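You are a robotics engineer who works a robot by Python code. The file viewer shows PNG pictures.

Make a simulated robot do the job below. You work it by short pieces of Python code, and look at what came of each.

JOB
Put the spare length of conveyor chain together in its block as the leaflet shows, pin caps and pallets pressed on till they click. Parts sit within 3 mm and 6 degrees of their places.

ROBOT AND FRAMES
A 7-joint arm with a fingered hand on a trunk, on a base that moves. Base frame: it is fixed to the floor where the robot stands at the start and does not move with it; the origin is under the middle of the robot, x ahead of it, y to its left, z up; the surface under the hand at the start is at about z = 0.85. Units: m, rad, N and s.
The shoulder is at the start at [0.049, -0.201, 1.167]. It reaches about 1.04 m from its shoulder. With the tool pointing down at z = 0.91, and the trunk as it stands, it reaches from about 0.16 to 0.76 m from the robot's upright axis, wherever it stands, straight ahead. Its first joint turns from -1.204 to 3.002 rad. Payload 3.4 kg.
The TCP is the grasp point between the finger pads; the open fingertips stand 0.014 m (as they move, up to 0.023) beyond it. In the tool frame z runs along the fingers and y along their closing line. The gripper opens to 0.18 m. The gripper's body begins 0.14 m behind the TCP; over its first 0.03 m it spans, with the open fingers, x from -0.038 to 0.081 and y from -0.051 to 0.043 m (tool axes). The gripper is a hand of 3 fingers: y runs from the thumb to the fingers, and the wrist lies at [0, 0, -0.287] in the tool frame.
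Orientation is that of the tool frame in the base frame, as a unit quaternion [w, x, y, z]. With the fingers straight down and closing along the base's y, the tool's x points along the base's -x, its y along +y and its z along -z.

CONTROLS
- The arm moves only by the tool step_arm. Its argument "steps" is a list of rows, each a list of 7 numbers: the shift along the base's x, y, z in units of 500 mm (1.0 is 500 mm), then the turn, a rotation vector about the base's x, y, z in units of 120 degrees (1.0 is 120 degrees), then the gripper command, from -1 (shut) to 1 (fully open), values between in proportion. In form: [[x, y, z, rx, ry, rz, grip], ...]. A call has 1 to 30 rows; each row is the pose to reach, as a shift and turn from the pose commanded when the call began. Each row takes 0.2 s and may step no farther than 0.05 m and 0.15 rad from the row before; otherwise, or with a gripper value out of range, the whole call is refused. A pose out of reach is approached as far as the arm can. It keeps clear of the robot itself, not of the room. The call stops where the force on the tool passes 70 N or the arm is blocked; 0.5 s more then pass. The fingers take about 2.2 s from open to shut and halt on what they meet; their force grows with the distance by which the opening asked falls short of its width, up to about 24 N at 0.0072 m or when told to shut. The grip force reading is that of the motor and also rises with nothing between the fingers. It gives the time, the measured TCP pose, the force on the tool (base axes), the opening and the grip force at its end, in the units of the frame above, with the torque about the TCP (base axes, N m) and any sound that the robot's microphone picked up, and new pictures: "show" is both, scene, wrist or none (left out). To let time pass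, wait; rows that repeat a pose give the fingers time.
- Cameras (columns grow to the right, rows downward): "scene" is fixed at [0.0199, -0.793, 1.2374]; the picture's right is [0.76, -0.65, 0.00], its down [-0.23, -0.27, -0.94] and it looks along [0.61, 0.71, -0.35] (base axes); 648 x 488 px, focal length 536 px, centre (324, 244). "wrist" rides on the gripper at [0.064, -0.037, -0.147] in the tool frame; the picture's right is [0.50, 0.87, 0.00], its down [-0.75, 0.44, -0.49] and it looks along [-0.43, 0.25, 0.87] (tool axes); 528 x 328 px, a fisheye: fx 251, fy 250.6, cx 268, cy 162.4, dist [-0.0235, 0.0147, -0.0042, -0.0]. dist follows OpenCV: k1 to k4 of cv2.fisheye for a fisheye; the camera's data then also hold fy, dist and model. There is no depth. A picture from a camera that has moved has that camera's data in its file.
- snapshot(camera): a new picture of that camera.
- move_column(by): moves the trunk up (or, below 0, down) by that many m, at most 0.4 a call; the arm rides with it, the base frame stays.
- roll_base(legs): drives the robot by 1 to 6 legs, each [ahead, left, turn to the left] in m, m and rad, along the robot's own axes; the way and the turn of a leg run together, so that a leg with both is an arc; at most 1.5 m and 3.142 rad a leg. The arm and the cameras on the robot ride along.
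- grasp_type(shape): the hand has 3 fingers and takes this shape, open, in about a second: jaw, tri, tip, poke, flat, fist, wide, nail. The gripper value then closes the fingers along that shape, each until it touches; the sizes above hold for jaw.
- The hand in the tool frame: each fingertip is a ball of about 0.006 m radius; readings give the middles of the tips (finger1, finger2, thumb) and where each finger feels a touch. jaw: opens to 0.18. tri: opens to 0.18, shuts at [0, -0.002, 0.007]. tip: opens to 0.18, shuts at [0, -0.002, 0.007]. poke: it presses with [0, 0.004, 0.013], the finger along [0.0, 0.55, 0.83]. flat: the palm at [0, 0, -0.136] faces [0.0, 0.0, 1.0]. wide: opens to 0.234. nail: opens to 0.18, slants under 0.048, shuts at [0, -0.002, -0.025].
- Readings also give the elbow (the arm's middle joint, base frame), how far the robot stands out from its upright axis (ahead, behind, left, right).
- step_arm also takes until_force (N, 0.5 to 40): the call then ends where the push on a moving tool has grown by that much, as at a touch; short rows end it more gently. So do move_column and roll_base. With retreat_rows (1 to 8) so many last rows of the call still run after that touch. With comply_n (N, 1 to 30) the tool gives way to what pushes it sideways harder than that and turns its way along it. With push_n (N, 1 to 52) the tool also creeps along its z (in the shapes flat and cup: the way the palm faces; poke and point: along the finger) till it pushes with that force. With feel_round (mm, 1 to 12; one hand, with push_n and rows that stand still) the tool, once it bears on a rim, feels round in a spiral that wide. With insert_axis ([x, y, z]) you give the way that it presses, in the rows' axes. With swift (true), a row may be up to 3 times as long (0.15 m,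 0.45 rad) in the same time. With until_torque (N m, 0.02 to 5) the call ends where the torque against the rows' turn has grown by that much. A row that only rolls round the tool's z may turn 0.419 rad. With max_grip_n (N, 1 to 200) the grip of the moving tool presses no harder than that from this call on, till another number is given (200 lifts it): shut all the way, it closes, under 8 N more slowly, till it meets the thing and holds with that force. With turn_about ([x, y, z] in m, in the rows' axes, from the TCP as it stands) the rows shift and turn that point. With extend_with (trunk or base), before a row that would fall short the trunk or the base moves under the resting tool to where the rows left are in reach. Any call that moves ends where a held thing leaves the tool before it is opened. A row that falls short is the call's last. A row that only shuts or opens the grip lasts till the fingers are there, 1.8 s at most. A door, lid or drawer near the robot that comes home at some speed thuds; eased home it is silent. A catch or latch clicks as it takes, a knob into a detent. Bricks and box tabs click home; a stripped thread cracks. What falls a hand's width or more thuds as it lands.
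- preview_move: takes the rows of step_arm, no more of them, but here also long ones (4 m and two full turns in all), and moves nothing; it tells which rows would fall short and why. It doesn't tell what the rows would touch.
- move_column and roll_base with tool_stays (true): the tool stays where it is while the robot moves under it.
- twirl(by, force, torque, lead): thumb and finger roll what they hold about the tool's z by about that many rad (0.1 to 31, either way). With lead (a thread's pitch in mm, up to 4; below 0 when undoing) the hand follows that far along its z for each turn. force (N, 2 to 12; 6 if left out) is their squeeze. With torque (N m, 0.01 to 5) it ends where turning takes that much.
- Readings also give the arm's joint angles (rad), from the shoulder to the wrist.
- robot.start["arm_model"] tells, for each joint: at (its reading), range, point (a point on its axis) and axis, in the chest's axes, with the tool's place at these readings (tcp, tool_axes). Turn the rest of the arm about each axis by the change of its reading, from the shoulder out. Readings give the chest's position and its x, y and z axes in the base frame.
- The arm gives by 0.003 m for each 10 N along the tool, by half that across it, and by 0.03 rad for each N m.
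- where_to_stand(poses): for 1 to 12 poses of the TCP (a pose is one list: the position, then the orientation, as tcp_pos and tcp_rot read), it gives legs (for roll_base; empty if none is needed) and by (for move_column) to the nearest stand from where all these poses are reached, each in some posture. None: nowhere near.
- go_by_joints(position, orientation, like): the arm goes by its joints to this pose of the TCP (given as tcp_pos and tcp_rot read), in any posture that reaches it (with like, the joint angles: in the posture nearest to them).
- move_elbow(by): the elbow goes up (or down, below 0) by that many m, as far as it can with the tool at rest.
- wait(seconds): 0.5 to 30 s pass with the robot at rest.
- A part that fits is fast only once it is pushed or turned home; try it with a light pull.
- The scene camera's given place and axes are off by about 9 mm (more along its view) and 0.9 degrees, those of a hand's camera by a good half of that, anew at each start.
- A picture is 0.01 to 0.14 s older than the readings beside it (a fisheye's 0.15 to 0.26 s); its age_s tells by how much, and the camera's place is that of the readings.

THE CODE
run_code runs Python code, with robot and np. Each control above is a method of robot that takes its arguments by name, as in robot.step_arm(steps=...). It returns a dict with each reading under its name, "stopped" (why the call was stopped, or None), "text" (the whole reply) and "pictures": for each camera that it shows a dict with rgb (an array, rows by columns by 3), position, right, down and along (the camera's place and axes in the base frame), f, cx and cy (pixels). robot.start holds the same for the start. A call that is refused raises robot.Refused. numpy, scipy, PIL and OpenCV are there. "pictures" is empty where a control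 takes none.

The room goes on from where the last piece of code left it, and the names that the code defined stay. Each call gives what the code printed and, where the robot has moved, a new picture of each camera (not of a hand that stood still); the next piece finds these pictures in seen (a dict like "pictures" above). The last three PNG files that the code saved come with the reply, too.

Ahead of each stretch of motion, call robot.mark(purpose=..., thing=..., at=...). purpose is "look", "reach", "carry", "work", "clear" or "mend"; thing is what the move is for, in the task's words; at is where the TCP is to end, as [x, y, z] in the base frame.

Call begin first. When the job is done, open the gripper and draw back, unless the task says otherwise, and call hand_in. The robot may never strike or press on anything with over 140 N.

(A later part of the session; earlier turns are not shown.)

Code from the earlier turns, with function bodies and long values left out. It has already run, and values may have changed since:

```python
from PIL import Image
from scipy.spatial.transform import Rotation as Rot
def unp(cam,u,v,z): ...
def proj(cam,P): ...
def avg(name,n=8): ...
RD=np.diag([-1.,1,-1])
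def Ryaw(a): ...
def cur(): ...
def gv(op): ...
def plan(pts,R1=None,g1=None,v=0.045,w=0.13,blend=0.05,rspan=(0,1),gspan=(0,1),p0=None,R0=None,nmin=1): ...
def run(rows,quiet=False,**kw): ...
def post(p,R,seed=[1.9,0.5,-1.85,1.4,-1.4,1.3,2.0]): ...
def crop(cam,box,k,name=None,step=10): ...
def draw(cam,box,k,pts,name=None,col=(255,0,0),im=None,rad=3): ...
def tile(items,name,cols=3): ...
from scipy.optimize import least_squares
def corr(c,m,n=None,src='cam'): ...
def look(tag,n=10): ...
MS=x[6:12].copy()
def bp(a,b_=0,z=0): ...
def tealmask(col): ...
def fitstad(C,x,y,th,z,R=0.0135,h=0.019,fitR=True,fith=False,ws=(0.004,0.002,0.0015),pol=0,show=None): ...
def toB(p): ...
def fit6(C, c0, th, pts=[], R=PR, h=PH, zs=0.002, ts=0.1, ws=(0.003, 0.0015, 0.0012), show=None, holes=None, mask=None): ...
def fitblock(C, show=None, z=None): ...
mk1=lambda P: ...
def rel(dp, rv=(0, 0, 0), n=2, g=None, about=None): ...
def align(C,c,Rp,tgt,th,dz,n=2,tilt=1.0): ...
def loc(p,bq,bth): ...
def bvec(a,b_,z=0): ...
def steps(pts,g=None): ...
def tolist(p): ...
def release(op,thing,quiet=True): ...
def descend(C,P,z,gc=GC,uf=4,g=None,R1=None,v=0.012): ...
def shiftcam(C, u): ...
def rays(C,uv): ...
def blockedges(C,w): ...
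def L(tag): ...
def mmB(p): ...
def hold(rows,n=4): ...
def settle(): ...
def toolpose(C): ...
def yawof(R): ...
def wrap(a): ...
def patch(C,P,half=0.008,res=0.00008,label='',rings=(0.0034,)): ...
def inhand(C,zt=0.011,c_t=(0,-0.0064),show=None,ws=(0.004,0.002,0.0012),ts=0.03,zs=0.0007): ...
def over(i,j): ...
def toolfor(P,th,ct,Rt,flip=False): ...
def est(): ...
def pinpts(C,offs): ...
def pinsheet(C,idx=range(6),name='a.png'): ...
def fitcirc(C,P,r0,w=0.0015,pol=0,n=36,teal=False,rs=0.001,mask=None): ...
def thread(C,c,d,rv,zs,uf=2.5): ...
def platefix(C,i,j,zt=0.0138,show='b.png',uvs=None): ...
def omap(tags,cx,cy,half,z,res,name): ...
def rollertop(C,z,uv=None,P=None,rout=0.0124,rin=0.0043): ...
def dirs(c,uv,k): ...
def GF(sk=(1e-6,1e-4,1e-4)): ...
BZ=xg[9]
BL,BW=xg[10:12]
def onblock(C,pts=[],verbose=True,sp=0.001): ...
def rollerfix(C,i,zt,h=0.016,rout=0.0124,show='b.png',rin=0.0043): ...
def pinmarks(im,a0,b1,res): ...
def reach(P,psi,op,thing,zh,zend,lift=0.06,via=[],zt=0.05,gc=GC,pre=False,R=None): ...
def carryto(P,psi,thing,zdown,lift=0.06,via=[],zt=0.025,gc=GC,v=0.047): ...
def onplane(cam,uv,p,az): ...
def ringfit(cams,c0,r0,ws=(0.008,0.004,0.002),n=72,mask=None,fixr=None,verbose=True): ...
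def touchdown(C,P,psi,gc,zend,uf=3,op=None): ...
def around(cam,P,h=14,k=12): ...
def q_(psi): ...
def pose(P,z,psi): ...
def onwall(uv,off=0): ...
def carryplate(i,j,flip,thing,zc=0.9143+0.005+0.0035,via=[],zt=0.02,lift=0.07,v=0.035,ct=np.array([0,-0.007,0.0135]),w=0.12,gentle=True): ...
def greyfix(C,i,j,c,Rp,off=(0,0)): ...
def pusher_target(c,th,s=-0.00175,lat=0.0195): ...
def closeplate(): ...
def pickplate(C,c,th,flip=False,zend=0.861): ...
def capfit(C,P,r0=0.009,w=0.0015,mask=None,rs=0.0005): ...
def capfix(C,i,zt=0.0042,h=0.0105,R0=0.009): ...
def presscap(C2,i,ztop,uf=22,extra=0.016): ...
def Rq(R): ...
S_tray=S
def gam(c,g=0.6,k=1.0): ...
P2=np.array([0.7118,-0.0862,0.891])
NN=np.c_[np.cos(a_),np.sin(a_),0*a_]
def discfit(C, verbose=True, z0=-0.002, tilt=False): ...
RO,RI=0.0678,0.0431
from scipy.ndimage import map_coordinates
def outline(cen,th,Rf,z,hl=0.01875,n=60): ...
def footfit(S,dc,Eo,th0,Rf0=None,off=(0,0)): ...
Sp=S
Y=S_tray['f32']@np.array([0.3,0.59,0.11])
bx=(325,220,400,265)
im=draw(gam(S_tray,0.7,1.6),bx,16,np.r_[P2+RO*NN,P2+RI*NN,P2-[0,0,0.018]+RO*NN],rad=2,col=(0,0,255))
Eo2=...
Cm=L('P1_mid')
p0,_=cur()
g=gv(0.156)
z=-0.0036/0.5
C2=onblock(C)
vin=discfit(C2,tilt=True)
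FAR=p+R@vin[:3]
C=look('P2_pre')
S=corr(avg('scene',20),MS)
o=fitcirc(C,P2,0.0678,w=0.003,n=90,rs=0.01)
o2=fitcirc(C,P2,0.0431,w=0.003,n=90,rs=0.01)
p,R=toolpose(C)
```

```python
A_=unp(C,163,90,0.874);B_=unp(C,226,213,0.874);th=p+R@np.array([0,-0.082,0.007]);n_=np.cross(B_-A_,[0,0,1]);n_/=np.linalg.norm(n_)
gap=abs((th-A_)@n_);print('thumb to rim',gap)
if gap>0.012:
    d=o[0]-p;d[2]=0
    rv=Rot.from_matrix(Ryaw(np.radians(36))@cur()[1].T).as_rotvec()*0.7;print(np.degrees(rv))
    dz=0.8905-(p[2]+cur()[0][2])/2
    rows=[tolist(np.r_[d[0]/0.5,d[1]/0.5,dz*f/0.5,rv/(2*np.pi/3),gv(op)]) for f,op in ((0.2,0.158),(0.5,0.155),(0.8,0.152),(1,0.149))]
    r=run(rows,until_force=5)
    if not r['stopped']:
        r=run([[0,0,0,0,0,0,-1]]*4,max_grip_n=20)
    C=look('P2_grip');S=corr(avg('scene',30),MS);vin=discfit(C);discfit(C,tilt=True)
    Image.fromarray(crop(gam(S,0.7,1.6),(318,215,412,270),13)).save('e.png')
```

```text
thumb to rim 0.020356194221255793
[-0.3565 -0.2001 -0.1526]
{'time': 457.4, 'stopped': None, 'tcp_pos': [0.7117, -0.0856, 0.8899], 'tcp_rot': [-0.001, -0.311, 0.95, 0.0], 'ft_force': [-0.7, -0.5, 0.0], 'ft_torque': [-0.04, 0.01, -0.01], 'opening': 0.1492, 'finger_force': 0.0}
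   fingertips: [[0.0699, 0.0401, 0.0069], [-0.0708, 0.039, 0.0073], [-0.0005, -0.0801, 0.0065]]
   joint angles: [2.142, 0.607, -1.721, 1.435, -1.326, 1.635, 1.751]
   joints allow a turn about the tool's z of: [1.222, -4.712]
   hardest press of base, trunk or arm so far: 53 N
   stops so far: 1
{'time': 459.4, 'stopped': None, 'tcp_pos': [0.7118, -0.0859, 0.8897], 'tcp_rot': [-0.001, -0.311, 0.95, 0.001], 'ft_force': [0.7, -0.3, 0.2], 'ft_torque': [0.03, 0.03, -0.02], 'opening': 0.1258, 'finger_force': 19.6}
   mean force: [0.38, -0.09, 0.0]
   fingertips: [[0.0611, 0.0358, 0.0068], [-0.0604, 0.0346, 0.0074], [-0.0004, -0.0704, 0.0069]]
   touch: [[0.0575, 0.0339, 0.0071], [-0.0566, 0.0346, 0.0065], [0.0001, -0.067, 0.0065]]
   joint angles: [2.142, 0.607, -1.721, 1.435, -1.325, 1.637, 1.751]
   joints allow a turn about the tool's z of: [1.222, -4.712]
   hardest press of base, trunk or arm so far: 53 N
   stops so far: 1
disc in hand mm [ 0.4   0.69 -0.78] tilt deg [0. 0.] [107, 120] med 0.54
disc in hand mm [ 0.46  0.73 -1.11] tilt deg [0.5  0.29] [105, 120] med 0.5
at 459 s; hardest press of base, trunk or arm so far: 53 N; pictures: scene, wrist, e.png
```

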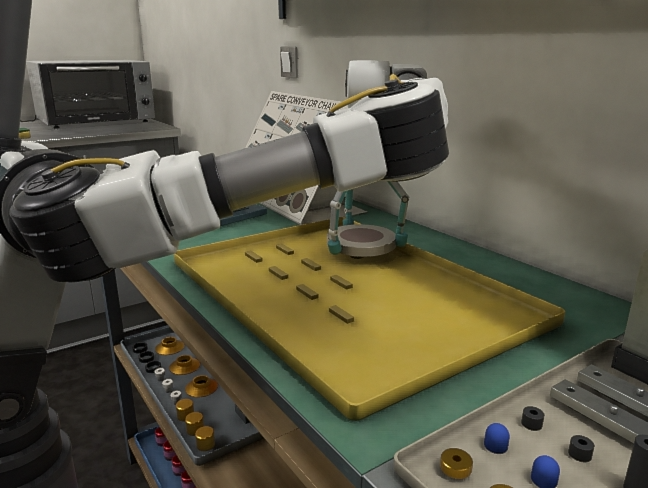

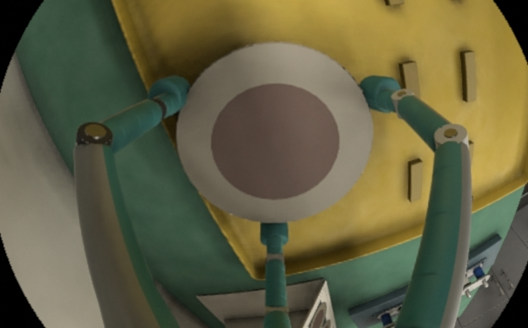

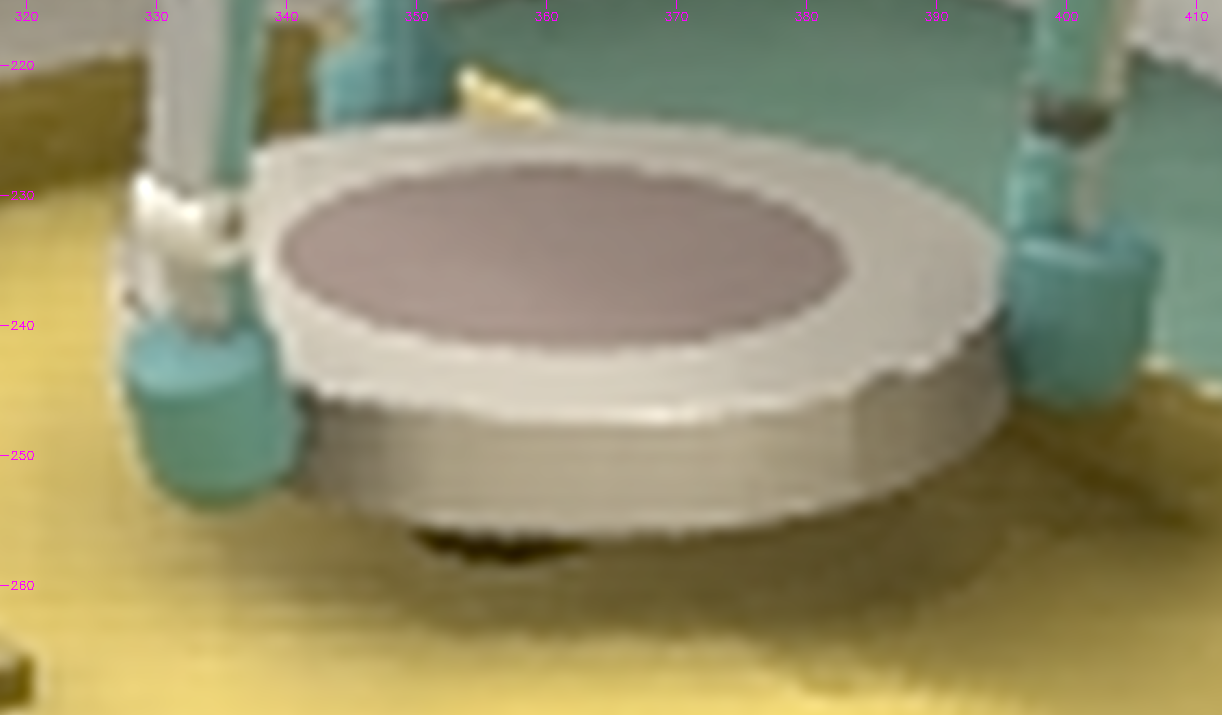

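```python
def sceneoff(S,dc):
    # picture shift of the brown inlay against its projection
    F=S['f32'];G=F@np.array([0.3,0.59,0.11]);off=np.zeros(2);a=np.linspace(0,2*np.pi,120,endpoint=False)
    uv=proj(S,dc+RI*np.c_[np.cos(a),np.sin(a),0*a]);t=np.roll(uv,-1,0)-np.roll(uv,1,0);n=np.c_[t[:,1],-t[:,0]];n/=np.linalg.norm(n,axis=1)[:,None]
    n*=np.sign(((uv-uv.mean(0))*n).sum(1))[:,None];s=np.linspace(-1.8,1.8,37)
    for it in range(3):
        q=uv[:,None]+off+s[None,:,None]*n[:,None];v=map_coordinates(G,[q[...,1],q[...,0]],order=3)
        g=np.clip(np.gradient(v,axis=1),0,None)**2;e=(g*s).sum(1)/g.sum(1)
        o=least_squares(lambda u:(n@u[:2]+u[2]-e)/0.1,np.zeros(3),loss='cauchy');off=off+o.x[:2]
    return off,o.x[2]
def darkedge(S,xs,y0,y1,fg):
    G=S['f32']@np.array([0.3,0.59,0.11]);out=[]
    for x in xs:
        bg=G[y1+1:y1+3,x].mean();out.append((x,y0-0.5+((bg-G[y0:y1+1,x])/(bg-fg)).sum()))
    return np.array(out)
p,R=toolpose(C);dc=p+R@vin[:3]
for nm,S_,c_ in (('tray',S_tray,P2),('grip',S,dc*[1,1,0]+[0,0,0.891])):
    off,e=sceneoff(S_,c_);print(nm,off.round(2),round(e,2))
    E=darkedge(S_,range(351,363),257,259,14);print(E[:,1].round(2))
    E=E[E[:,1]>257.0]
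    footfit(S_,c_,E,np.radians(19),Rf0=0.0124,off=off)
```

```text
tray [ 0.61 -0.38] -0.12
[257.18 257.67 257.72 258.44 258.41 258.43 258.61 258.48 258.09 258.15 258.   257.64]
theta 18.2 +-0.8  Rf 12.4 +-0.2  below top 38.9  rms 0.13 px
grip [ 0.19 -0.47] -0.15
[257.13 257.73 257.86 258.53 258.51 258.51 258.56 258.67 258.37 258.21 257.88 257.48]
theta 21.0 +-0.8  Rf 12.3 +-0.2  below top 39.1  rms 0.10 px
at 459 s; hardest press of base, trunk or arm so far: 53 N; pictures: none, as the robot has not moved
```

```python
Pn,angn=over(0,1)
robot.mark(purpose='carry',thing='pallet',at=tolist([Pn[0],Pn[1],0.936]))
p0,R0=est()
rows=plan([p0+[0,0,0.035],np.array([0.615,-0.035,0.94])],None,blend=0.025,v=0.035,p0=p0,R0=R0)
t=robot.preview_move(steps=rows)['text'];print(len(rows),t)
if 'every row' in t: r=run(hold(rows,3))
C=look('P2_mid');S=corr(avg('scene',40),MS);vin=discfit(C)
p,R=toolpose(C);dc=p+R@vin[:3];uv=proj(S,dc-[0,0,0.02]);print(dc,uv)
off,e=sceneoff(S,dc);print(off,e)
x0,y0=int(uv[0]),int(uv[1]);bx=(x0-42,y0-24,x0+42,y0+22)
im=crop(gam(S,0.7,1.4),bx,16,step=5);Image.fromarray(im).save('e.png')
Y=S['f32']@np.array([0.3,0.59,0.11]);print('    ',np.arange(x0-17,x0+12))
for y in range(y0+6,y0+17): print(y,Y[y,x0-17:x0+12].round().astype(int))
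```

```text
6 every row is in reach
fingertips at the last pose, as now bent (base frame): [[0.544, -0.042, 0.933], [0.642, 0.029, 0.932], [0.655, -0.092, 0.933]]
{'time': 461.3, 'stopped': None, 'tcp_pos': [0.6147, -0.0346, 0.9397], 'tcp_rot': [-0.001, -0.311, 0.95, -0.002], 'ft_force': [0.3, -0.5, -2.9], 'ft_torque': [0.02, 0.01, -0.01], 'opening': 0.1257, 'finger_force': 19.7}
   mean force: [-0.29, 0.15, -2.66]
   fingertips: [[0.0611, 0.0358, 0.0068], [-0.0604, 0.0346, 0.0074], [-0.0004, -0.0704, 0.0069]]
   touch: [[0.0576, 0.035, 0.008], [-0.0578, 0.0341, 0.007], [0.0002, -0.0675, 0.0069]]
   joint angles: [2.227, 0.595, -1.644, 1.684, -1.232, 1.689, 2.033]
   joints allow a turn about the tool's z of: [1.047, -5.061]
   hardest press of base, trunk or arm so far: 53 N
   stops so far: 1
disc in hand mm [ 0.21  0.93 -0.68] tilt deg [0. 0.] [110, 120] med 0.57
[ 0.6148 -0.0345  0.9408] [305.6369 224.0569]
[ 0.4497 -0.6773] -0.2437897596115401
     [288 289 290 291 292 293 294 295 296 297 298 299 300 301 302 303 304 305 306 307 308 309 310 311 312 313 314 315 316]
230 [50 57 61 64 68 68 68 69 69 68 68 68 68 67 67 68 68 69 69 69 70 71 71 71 71 72 72 73 74]
231 [50 58 62 65 67 67 68 69 68 68 68 68 68 68 68 68 69 69 70 70 71 71 72 72 72 72 73 74 75]
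232 [52 60 64 66 67 67 68 69 69 68 68 68 68 68 68 69 69 70 70 71 71 72 72 72 72 73 73 74 74]
233 [60 59 67 68 68 67 69 70 71 70 70 69 70 69 70 70 70 71 72 72 73 72 72 70 71 71 73 72 75]
234 [ 40  43  47  58  62  63  67  75  85  80  77  72  75  74  74  74  74  74  75  75  73  71  77  77  92  95 105 107 116]
235 [ 42  47  53  59  63  65  55  40  41  40  38  37  39  39  40  41  42  44  44  42  46  59  91 128 130 130 130 131 129]
236 [ 43  48  55  61  66  69  64  43  35  32  32  33  34  35  36  36  36  39  43  56  90 126 124 127 128 129 130 131 129]
237 [ 50  55  66  72  77  80  84  83  56  43  43  40  41  42  42  46  46  61  87 129 128 124 121 123 126 128 129 131 131]
238 [ 76  78  81  84  86  87  93  97 102 108 110  99  98  99 100 112 112 110 110 120 121 119 121 124 127 129 130 132 131]
239 [ 88  88  89  88  88  90  93  96 100 102 104 106 107 108 108 109 109 109 108 116 118 116 121 127 129 131 131 132 135]
240 [ 89  89  89  89  90  90  94  97 100 102 103 104 105 106 106 107 107 108 108 113 114 109 113 124 128 130 131 133 136]
at 461 s; hardest press of base, trunk or arm so far: 53 N; pictures: scene, wrist, e.png
```

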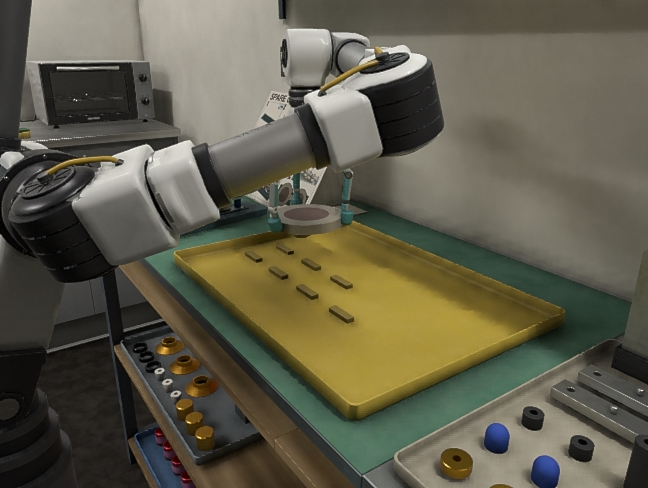

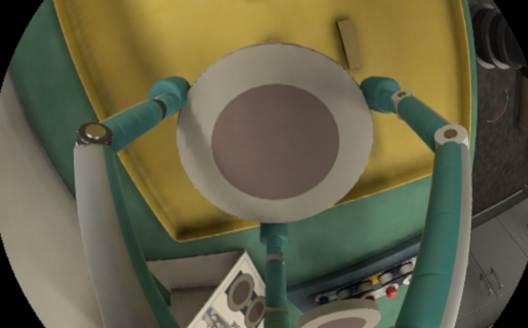

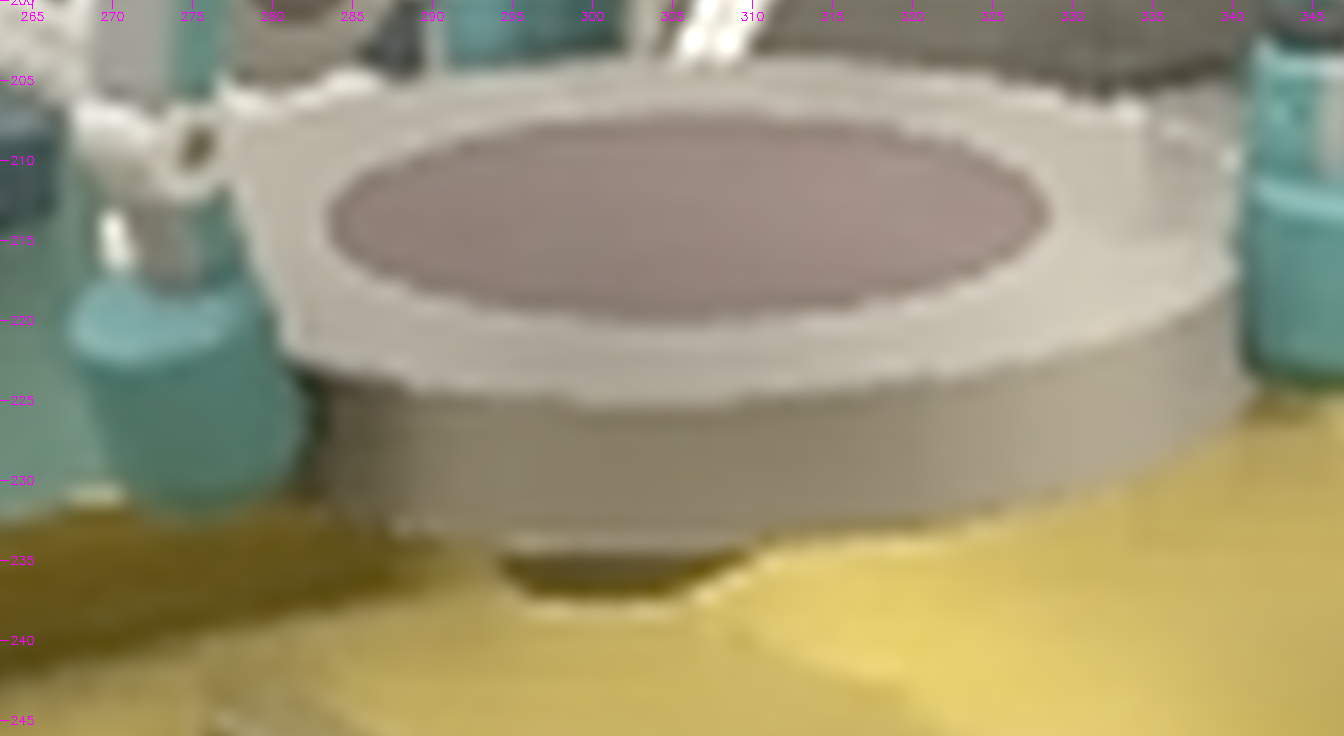

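```python
Eo3=np.array([(293.9,235),(294.4,236),(296,237.1),(297,237.3),(298,237.3),(299,237.45),(300,237.5),(301,237.48),(302,237.47),(303,237.3),(304,237.3),(305,237.1),(306,236.7),(307,236.1),(308,235.65),(309,235.2),(310,234.85)])
u=footfit(S,dc,Eo3,np.radians(20),off=off);u=footfit(S,dc,Eo3,np.radians(20),Rf0=0.0124,off=off)
print(np.degrees(angn),Pn, np.degrees(Rot.from_matrix(R@RD.T).as_euler('zyx')))
print(BL,BW)
```

```text
theta 19.4 +-0.7  Rf 13.0 +-0.3  below top 38.1  rms 0.09 px
theta 18.6 +-0.6  Rf 12.6 +-0.2  below top 38.4  rms 0.10 px
3.0871755580588873 [0.4933 0.2818 0.    ] [36.2352  0.0745 -0.2401]
0.14882604933327492 0.044037869090026695
at 461 s; hardest press of base, trunk or arm so far: 53 N; pictures: none, as the robot has not moved
```

```python
psi=np.radians(20.1);Rb=Ryaw(psi);tg=Pn-Rb@np.array([vin[0],vin[1],0]);tg[2]=0.9575
p0,R0=est()
rows=plan([np.array([0.535,0.14,0.975]),tg+[0,0,0.019],tg],Rb,rspan=(0,0.8),blend=0.03,v=0.04,w=0.14,p0=p0,R0=R0)
t=robot.preview_move(steps=rows)['text'];print(len(rows),t)
if 'every row' in t: r=run(hold(rows,4))
C=look('P2_over');S=corr(avg('scene',20),MS)
C2=onblock(C);vin=discfit(C2);p,R=toolpose(C2);dc=p+R@vin[:3];print('disc top centre',dc.round(4),mmB(dc),'target',mmB(Pn),'yaw',np.degrees(Rot.from_matrix(R@RD.T).as_euler('zyx')).round(2))
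a_=np.linspace(0,2*np.pi,73)[:-1];NN=np.c_[np.cos(a_),np.sin(a_),0*a_]
pts=np.r_[FAR+RO*NN,FAR+RI*NN,[bp(a,b,BZ) for a in np.linspace(-BL,BL,40) for b in (-BW,BW)],[bp(a,b,BZ) for a in (-BL,BL) for b in np.linspace(-BW,BW,12)]]
draw(C2,(100,0,460,328),3.5,pts,'f.png',rad=1,col=(255,0,0));
```

```text
11 every row is in reach
fingertips at the last pose, as now bent (base frame): [[0.423, 0.294, 0.95], [0.537, 0.334, 0.95], [0.516, 0.215, 0.95]]
{'time': 465.1, 'stopped': None, 'tcp_pos': [0.4922, 0.2798, 0.9583], 'tcp_rot': [0.0, -0.172, 0.985, 0.001], 'ft_force': [0.1, -0.6, -2.1], 'ft_torque': [-0.02, -0.01, -0.03], 'opening': 0.1257, 'finger_force': 19.6}
   mean force: [-0.05, 0.09, -2.63]
   fingertips: [[0.0611, 0.0358, 0.0068], [-0.0604, 0.0346, 0.0074], [-0.0004, -0.0704, 0.0069]]
   touch: [[0.0583, 0.0348, 0.0078], [-0.0586, 0.0334, 0.0077], [-0.0002, -0.0669, 0.0067]]
   joint angles: [2.342, -0.159, -1.614, 1.349, -1.051, 1.564, 2.717]
   joints allow a turn about the tool's z of: [0.873, -5.76]
   hardest press of base, trunk or arm so far: 53 N
   stops so far: 1
cam shift mm [ 0.39 -0.12 -0.07] deg [-0.13 -0.   -0.  ] edges [(0, 0), (24, 0.12), (0, 0), (15, 0.02)] pts []
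disc in hand mm [ 0.11  0.97 -0.58] tilt deg [0. 0.] [96, 120] med 0.53
disc top centre [0.4938 0.2811 0.9604] [-74.63  -0.28] target [-75.05   0.45] yaw [19.77  0.07  0.16]
at 465 s; hardest press of base, trunk or arm so far: 53 N; pictures: scene, wrist, f.png
```

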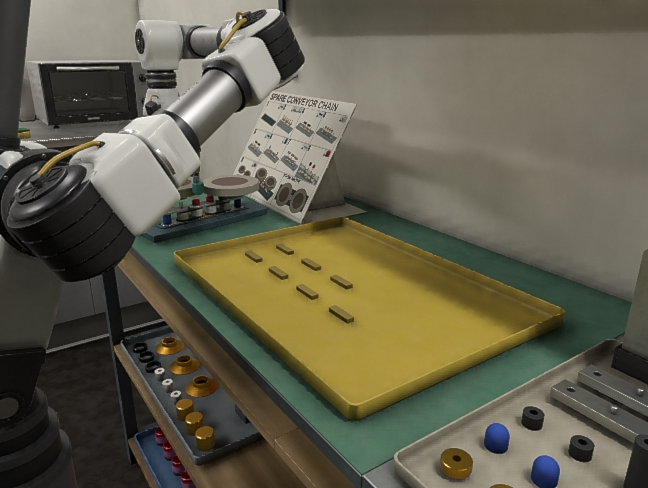

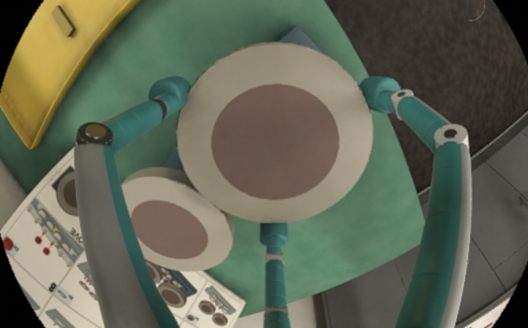

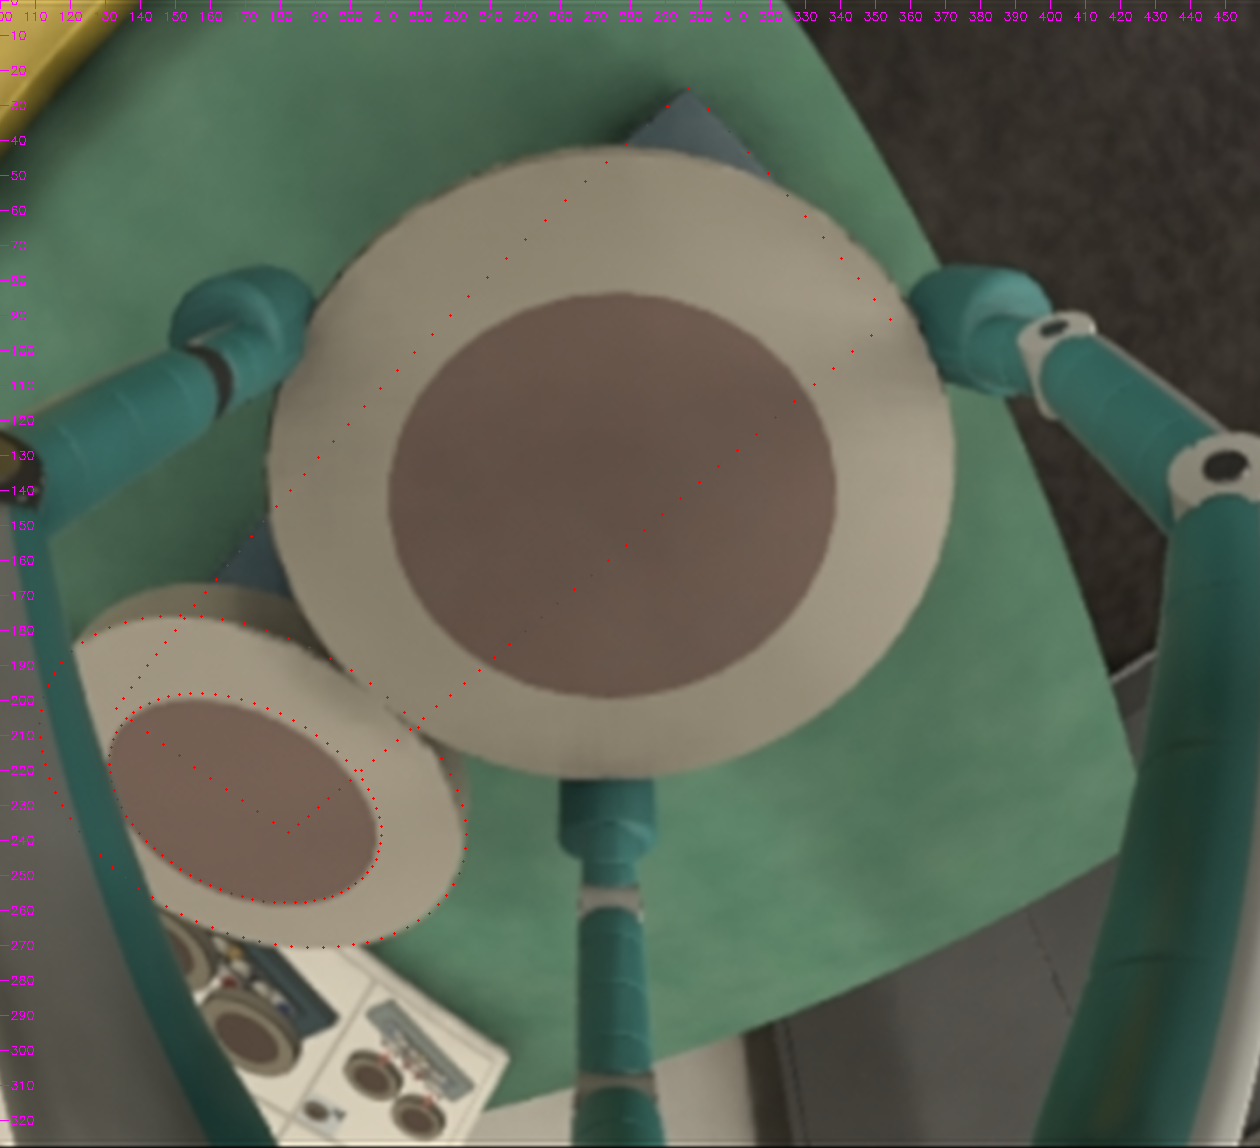

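```python
def farchk(C2):
    o=fitcirc(C2,FAR,RI,w=0.002,n=90,rs=0.01,teal=False);print('far pallet seen at',mmB(o[0]),'R',round(o[1]*1e3,2),o[2:],'known',mmB(FAR));return o[0]-FAR
e=farchk(C2)
d=(Pn-dc)*0.8;d[2]=-0.0055
r=run(hold(rel(d,(0,0,np.radians(0.3)),n=2),3))
C=look('P2_over2');S=corr(avg('scene',30),MS)
C2=onblock(C);vin=discfit(C2);p,R=toolpose(C2);dc=p+R@vin[:3];print('disc top centre',dc.round(4),mmB(dc),'target',mmB(Pn),'yaw',np.degrees(Rot.from_matrix(R@RD.T).as_euler('zyx')).round(2))
e=farchk(C2)
bx=(150,175,230,230);im=draw(gam(S,0.7,1.5),bx,16,outline(dc,angn,0.0124,dc[2]-0.038),'e.png',rad=1)
```

```text
far pallet seen at [77.46 -0.1 ] R 42.88 (90, np.float64(0.13530935916851103)) known [75.07 -0.3 ]
{'time': 466.2, 'stopped': None, 'tcp_pos': [0.4922, 0.2812, 0.9508], 'tcp_rot': [-0.002, -0.176, 0.984, 0.001], 'ft_force': [-0.3, -0.5, -2.0], 'ft_torque': [0.01, 0.05, 0.0], 'opening': 0.1257, 'finger_force': 19.5}
   mean force: [0.02, -0.17, -2.51]
   fingertips: [[0.0611, 0.0358, 0.0068], [-0.0604, 0.0346, 0.0074], [-0.0004, -0.0704, 0.0069]]
   touch: [[0.0581, 0.0359, 0.0075], [-0.058, 0.0343, 0.0071], [0.0006, -0.0669, 0.0078]]
   joint angles: [2.334, -0.161, -1.62, 1.354, -1.058, 1.555, 2.712]
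   joints allow a turn about the tool's z of: [0.873, -5.76]
   hardest press of base, trunk or arm so far: 53 N
   stops so far: 1
cam shift mm [ 0.71  0.21 -0.12] deg [ 0.02  0.   -0.  ] edges [(0, 0), (28, 0.02), (0, 0), (15, 0.05)] pts []
disc in hand mm [ 0.1   0.97 -0.58] tilt deg [0. 0.] [100, 120] med 0.56
disc top centre [0.4934 0.2821 0.9533] [-74.97   0.7 ] target [-75.05   0.45] yaw [20.33  0.04  0.11]
far pallet seen at [77.14  0.64] R 42.82 (75, np.float64(0.13780710458216605)) known [75.07 -0.3 ]
at 466 s; hardest press of base, trunk or arm so far: 53 N; pictures: scene, wrist, e.png
```

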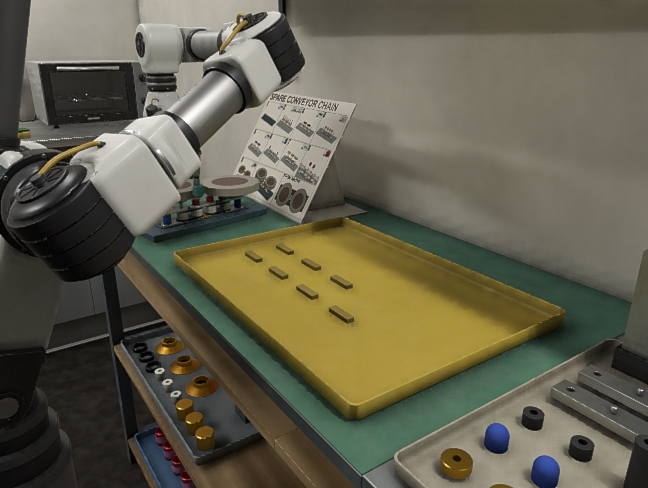

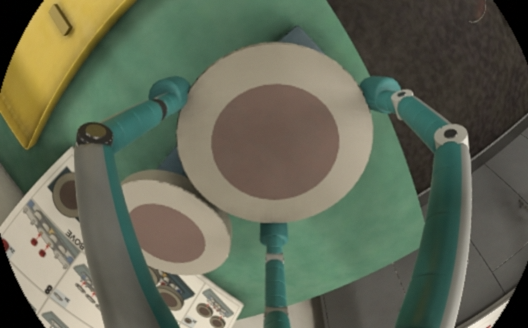

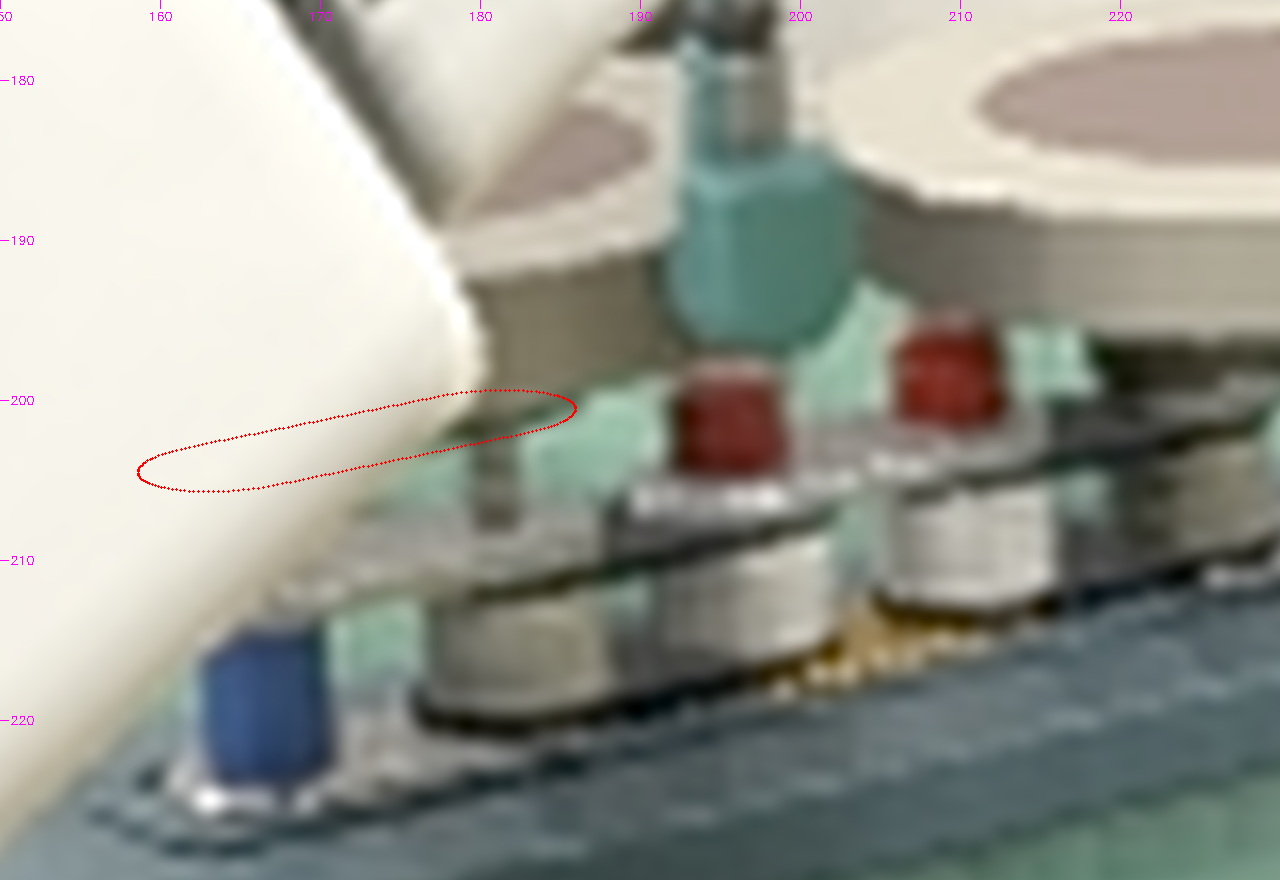

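```python
d=(Pn-dc)*0.8
r=thread(C2,dc,d,np.zeros(3),[0.8,1.9,3.2,5,7,9,11,12.6,14,15.2,16.4,17.6,18.8,20],uf=4)
C=look('P2_on');C2=onblock(C);vin=discfit(C2,tilt=True);p,R=toolpose(C2);dc=p+R@vin[:3];print('disc top centre',dc.round(4),mmB(dc),'target',mmB(Pn))
S=corr(avg('scene',30),MS)
bx=(150,175,230,230);im=draw(gam(S,0.7,1.5),bx,16,outline(dc,angn,0.0124,dc[2]-0.038),'e.png',rad=1)
```

```text
{'time': 469.4, 'stopped': "stopped in row 13: the force on the tool changed by as much as was asked; the commanded pose now lies on the row's line, as far along as the tool got", 'tcp_pos': [0.4919, 0.2812, 0.9373], 'tcp_rot': [-0.001, -0.176, 0.984, 0.002], 'ft_force': [-0.3, 1.1, -1.2], 'ft_torque': [0.01, 0.03, -0.03], 'opening': 0.1255, 'finger_force': 19.9}
   fingertips: [[0.0611, 0.0358, 0.0068], [-0.0604, 0.0346, 0.0074], [-0.0004, -0.0704, 0.0069]]
   touch: [[0.0582, 0.0351, 0.007], [-0.0583, 0.0332, 0.0074], [0.0004, -0.0674, 0.007]]
   joint angles: [2.314, -0.162, -1.634, 1.368, -1.073, 1.532, 2.719]
   joints allow a turn about the tool's z of: [0.873, -5.76]
   hardest press of base, trunk or arm so far: 53 N
   stops so far: 1
   stopped in row 13: the force on the tool changed by as much as was asked; the commanded pose now lies on the row's line, as far along as the tool got
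cam shift mm [ 1.12 -0.96 -0.12] deg [ 0. -0. -0.] edges [(1, -0.39), (35, 0.06), (0, 0), (17, -0.06)] pts []
disc in hand mm [-0.04  1.07 -1.09] tilt deg [0.41 0.4 ] [99, 120] med 0.51
disc top centre [0.4939 0.283  0.9387] [-74.38   1.6 ] target [-75.05   0.45]
at 469 s; hardest press of base, trunk or arm so far: 53 N; pictures: scene, wrist, e.png
```

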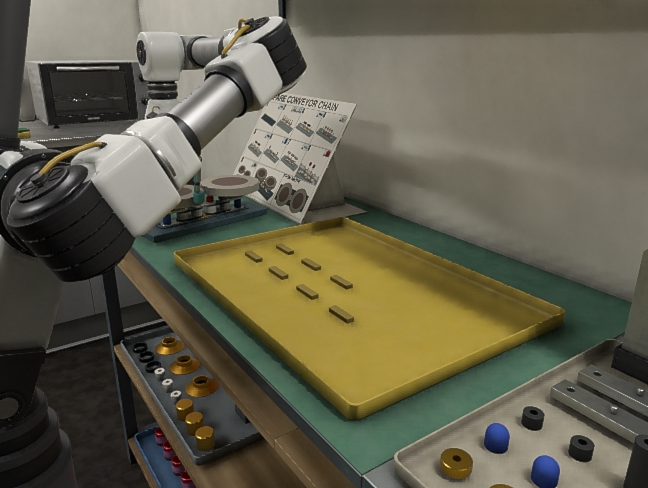

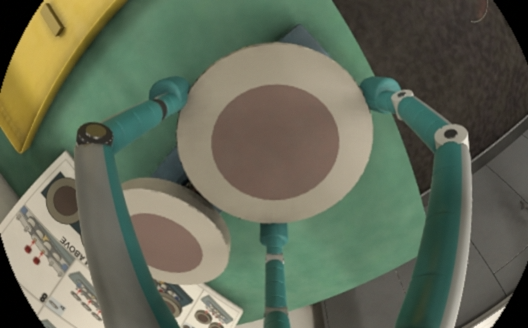

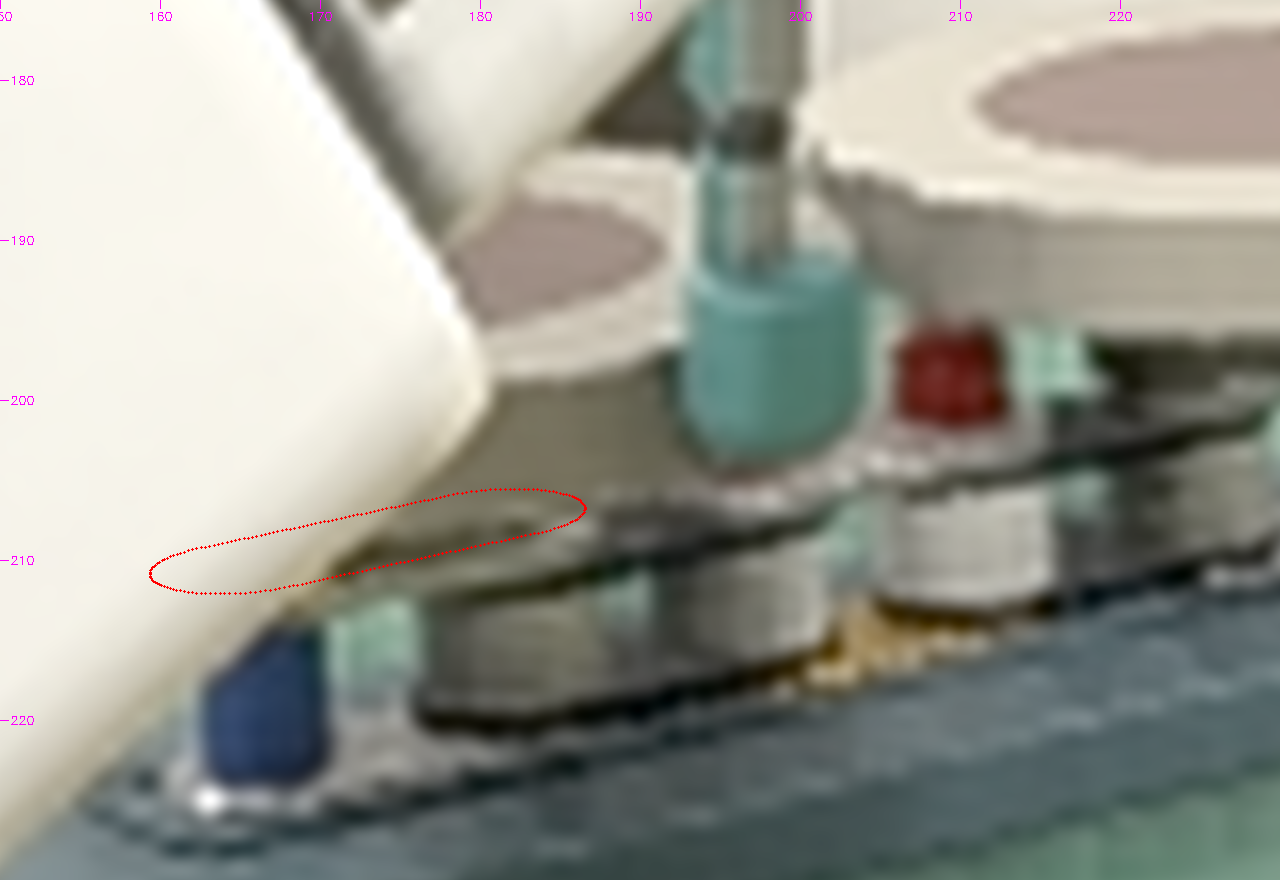

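```python
p0,_=cur()
robot.mark(purpose='work',thing='pallet',at=tolist(p0-[0,0,0.002]))
r=run([[0,0,float(-z)/0.5,0,0,0,-1] for z in np.arange(0.0013,0.0148,0.0013)],until_force=22,max_grip_n=200)
snapped='snap' in r['text'] or 'click' in r['text']
C=look('P2_press');C2=onblock(C);vin=discfit(C2,tilt=True);p,R=toolpose(C2);dc=p+R@vin[:3];print('disc top centre',dc.round(4),mmB(dc),'target',mmB(Pn))
Sp=corr(avg('scene',30),MS);fz=r['ft_force'][2]
if snapped:
    r=run(hold([[0,0,0.002/0.5,0,0,0,-1],[0,0,0.0042/0.5,0,0,0,-1]],5))
S=corr(avg('scene',30),MS)
tile([(gam(Sp,0.7,1.5),(150,180,220,230),10),(gam(S,0.7,1.5),(150,180,220,230),10)],'e.png',2)
```

```text
{'time': 472.3, 'stopped': "stopped in row 11: the force on the tool changed by as much as was asked; the commanded pose now lies on the row's line, as far along as the tool got", 'tcp_pos': [0.4918, 0.2813, 0.9363], 'tcp_rot': [0.0, -0.175, 0.985, 0.001], 'ft_force': [0.7, 0.2, 2.4], 'ft_torque': [-0.01, -0.06, -0.06], 'opening': 0.1254, 'finger_force': 24.5}
   fingertips: [[0.0613, 0.0349, 0.0067], [-0.0604, 0.0346, 0.0074], [-0.0004, -0.0704, 0.0069]]
   touch: [[0.057, 0.0343, 0.0073], [-0.0585, 0.0345, 0.0064], [0.0006, -0.067, 0.0067]]
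   joint angles: [2.314, -0.162, -1.637, 1.37, -1.075, 1.531, 2.721]
   joints allow a turn about the tool's z of: [0.873, -5.76]
   heard: snap
   hardest press of base, trunk or arm so far: 53 N
   stops so far: 1
   stopped in row 11: the force on the tool changed by as much as was asked; the commanded pose now lies on the row's line, as far along as the tool got
cam shift mm [ 0.57  0.48 -0.7 ] deg [ 0.01  0.   -0.  ] edges [(2, 0.68), (35, 0.02), (0, 0), (16, -0.01)] pts []
disc in hand mm [-0.01  0.91 -1.45] tilt deg [0.51 0.41] [97, 120] med 0.45
disc top centre [0.4937 0.2828 0.937 ] [-74.58   1.46] target [-75.05   0.45]
{'time': 473.7, 'stopped': None, 'tcp_pos': [0.4928, 0.2801, 0.9376], 'tcp_rot': [-0.001, -0.176, 0.984, 0.001], 'ft_force': [1.4, 0.5, -5.7], 'ft_torque': [-0.01, 0.04, 0.04], 'opening': 0.1252, 'finger_force': 23.8}
   mean force: [0.53, 0.24, -5.53]
   fingertips: [[0.0613, 0.0349, 0.0067], [-0.0604, 0.0346, 0.0074], [-0.0004, -0.0704, 0.0069]]
   touch: [[0.0576, 0.0342, 0.0084], [-0.0586, 0.0345, 0.0074], [-0.0006, -0.0669, 0.0072]]
   joint angles: [2.316, -0.161, -1.634, 1.372, -1.072, 1.534, 2.721]
   joints allow a turn about the tool's z of: [0.873, -5.76]
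   hardest press of base, trunk or arm so far: 53 N
   stops so far: 1
at 474 s; hardest press of base, trunk or arm so far: 53 N; pictures: scene, wrist, e.png
```

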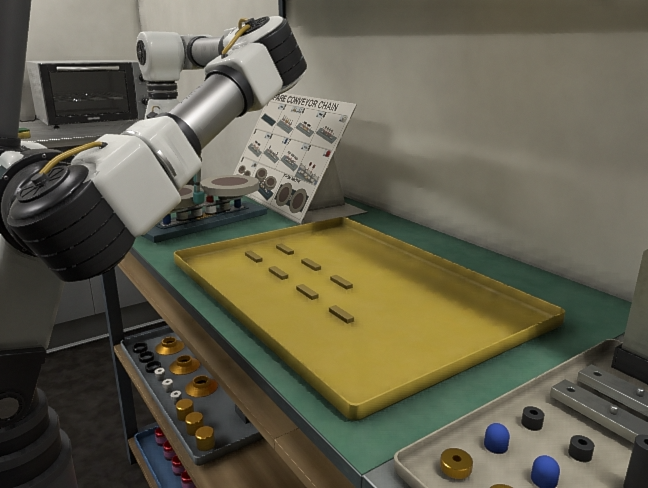

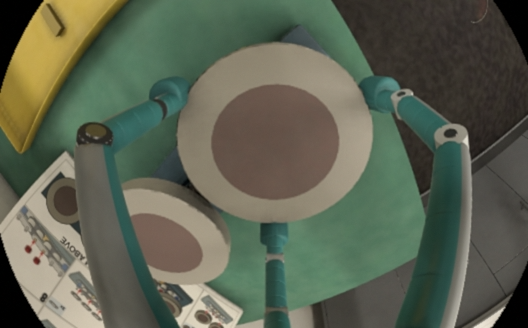

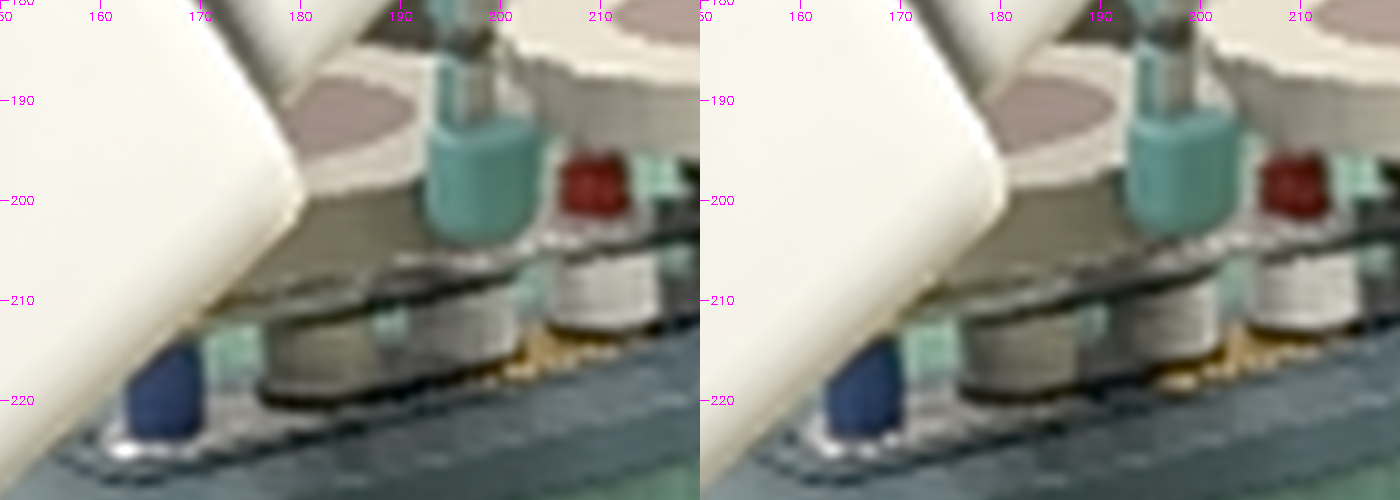

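```python
p0,R0=cur();end=np.array([0.44,0.19,1.025])
robot.mark(purpose='clear',thing='pallet',at=tolist(end))
g=gv(0.158);z=-0.0038
first=[[0,0,z/2/0.5,0,0,0,-1],[0,0,z/0.5,0,0,0,-1],[0,0,z/0.5,0,0,0,-1],[0,0,z/0.5,0,0,0,g]]
r=run(first,True);print(r['ft_force'],r['opening'],r['stopped'])
p0,R0=cur()
rows=plan([p0+[0,0,0.055],end],None,1.0,gspan=(0.35,0.9),blend=0.025,v=0.03,p0=p0,R0=R0)
t=robot.preview_move(steps=rows)['text'];print(len(rows),t,post(end,R0))
if 'every row' in t and r['opening']>0.15: r=run(hold(rows,3))
C=look('final');S=corr(avg('scene',40),MS)
Image.fromarray(crop(gam(S,0.8,1.3),(125,165,280,250),9)).save('e.png')
Image.fromarray(crop(C,(0,0,528,328),2.4,step=50)).save('f.png')
```

```text
[-0.3, -0.4, 0.6] 0.156 None
7 every row is in reach
fingertips at the last pose, as now bent (base frame): [[0.357, 0.205, 1.018], [0.496, 0.256, 1.017], [0.471, 0.109, 1.018]] (array([ 2.6258,  0.0981, -1.7145,  1.664 , -0.7802,  1.4678,  2.6802]), np.float64(1.0366342361933549e-16), array([ 0.446 , -0.1688,  1.3254]))
{'time': 478.4, 'stopped': None, 'tcp_pos': [0.4427, 0.1915, 1.0257], 'tcp_rot': [-0.002, -0.176, 0.984, 0.002], 'ft_force': [0.4, 0.4, -0.4], 'ft_torque': [-0.03, 0.03, -0.03], 'opening': 0.1791, 'finger_force': 0.2}
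   mean force: [0.0, 0.02, 0.03]
   fingertips: [[0.0827, 0.0475, 0.0072], [-0.0832, 0.0487, 0.0068], [-0.0003, -0.097, 0.0075]]
   joint angles: [2.436, 0.058, -1.503, 1.611, -0.96, 1.637, 2.81]
   joints allow a turn about the tool's z of: [0.524, -5.934]
   hardest press of base, trunk or arm so far: 53 N
   stops so far: 1
at 478 s; hardest press of base, trunk or arm so far: 53 N; pictures: scene, wrist, e.png, f.png
```

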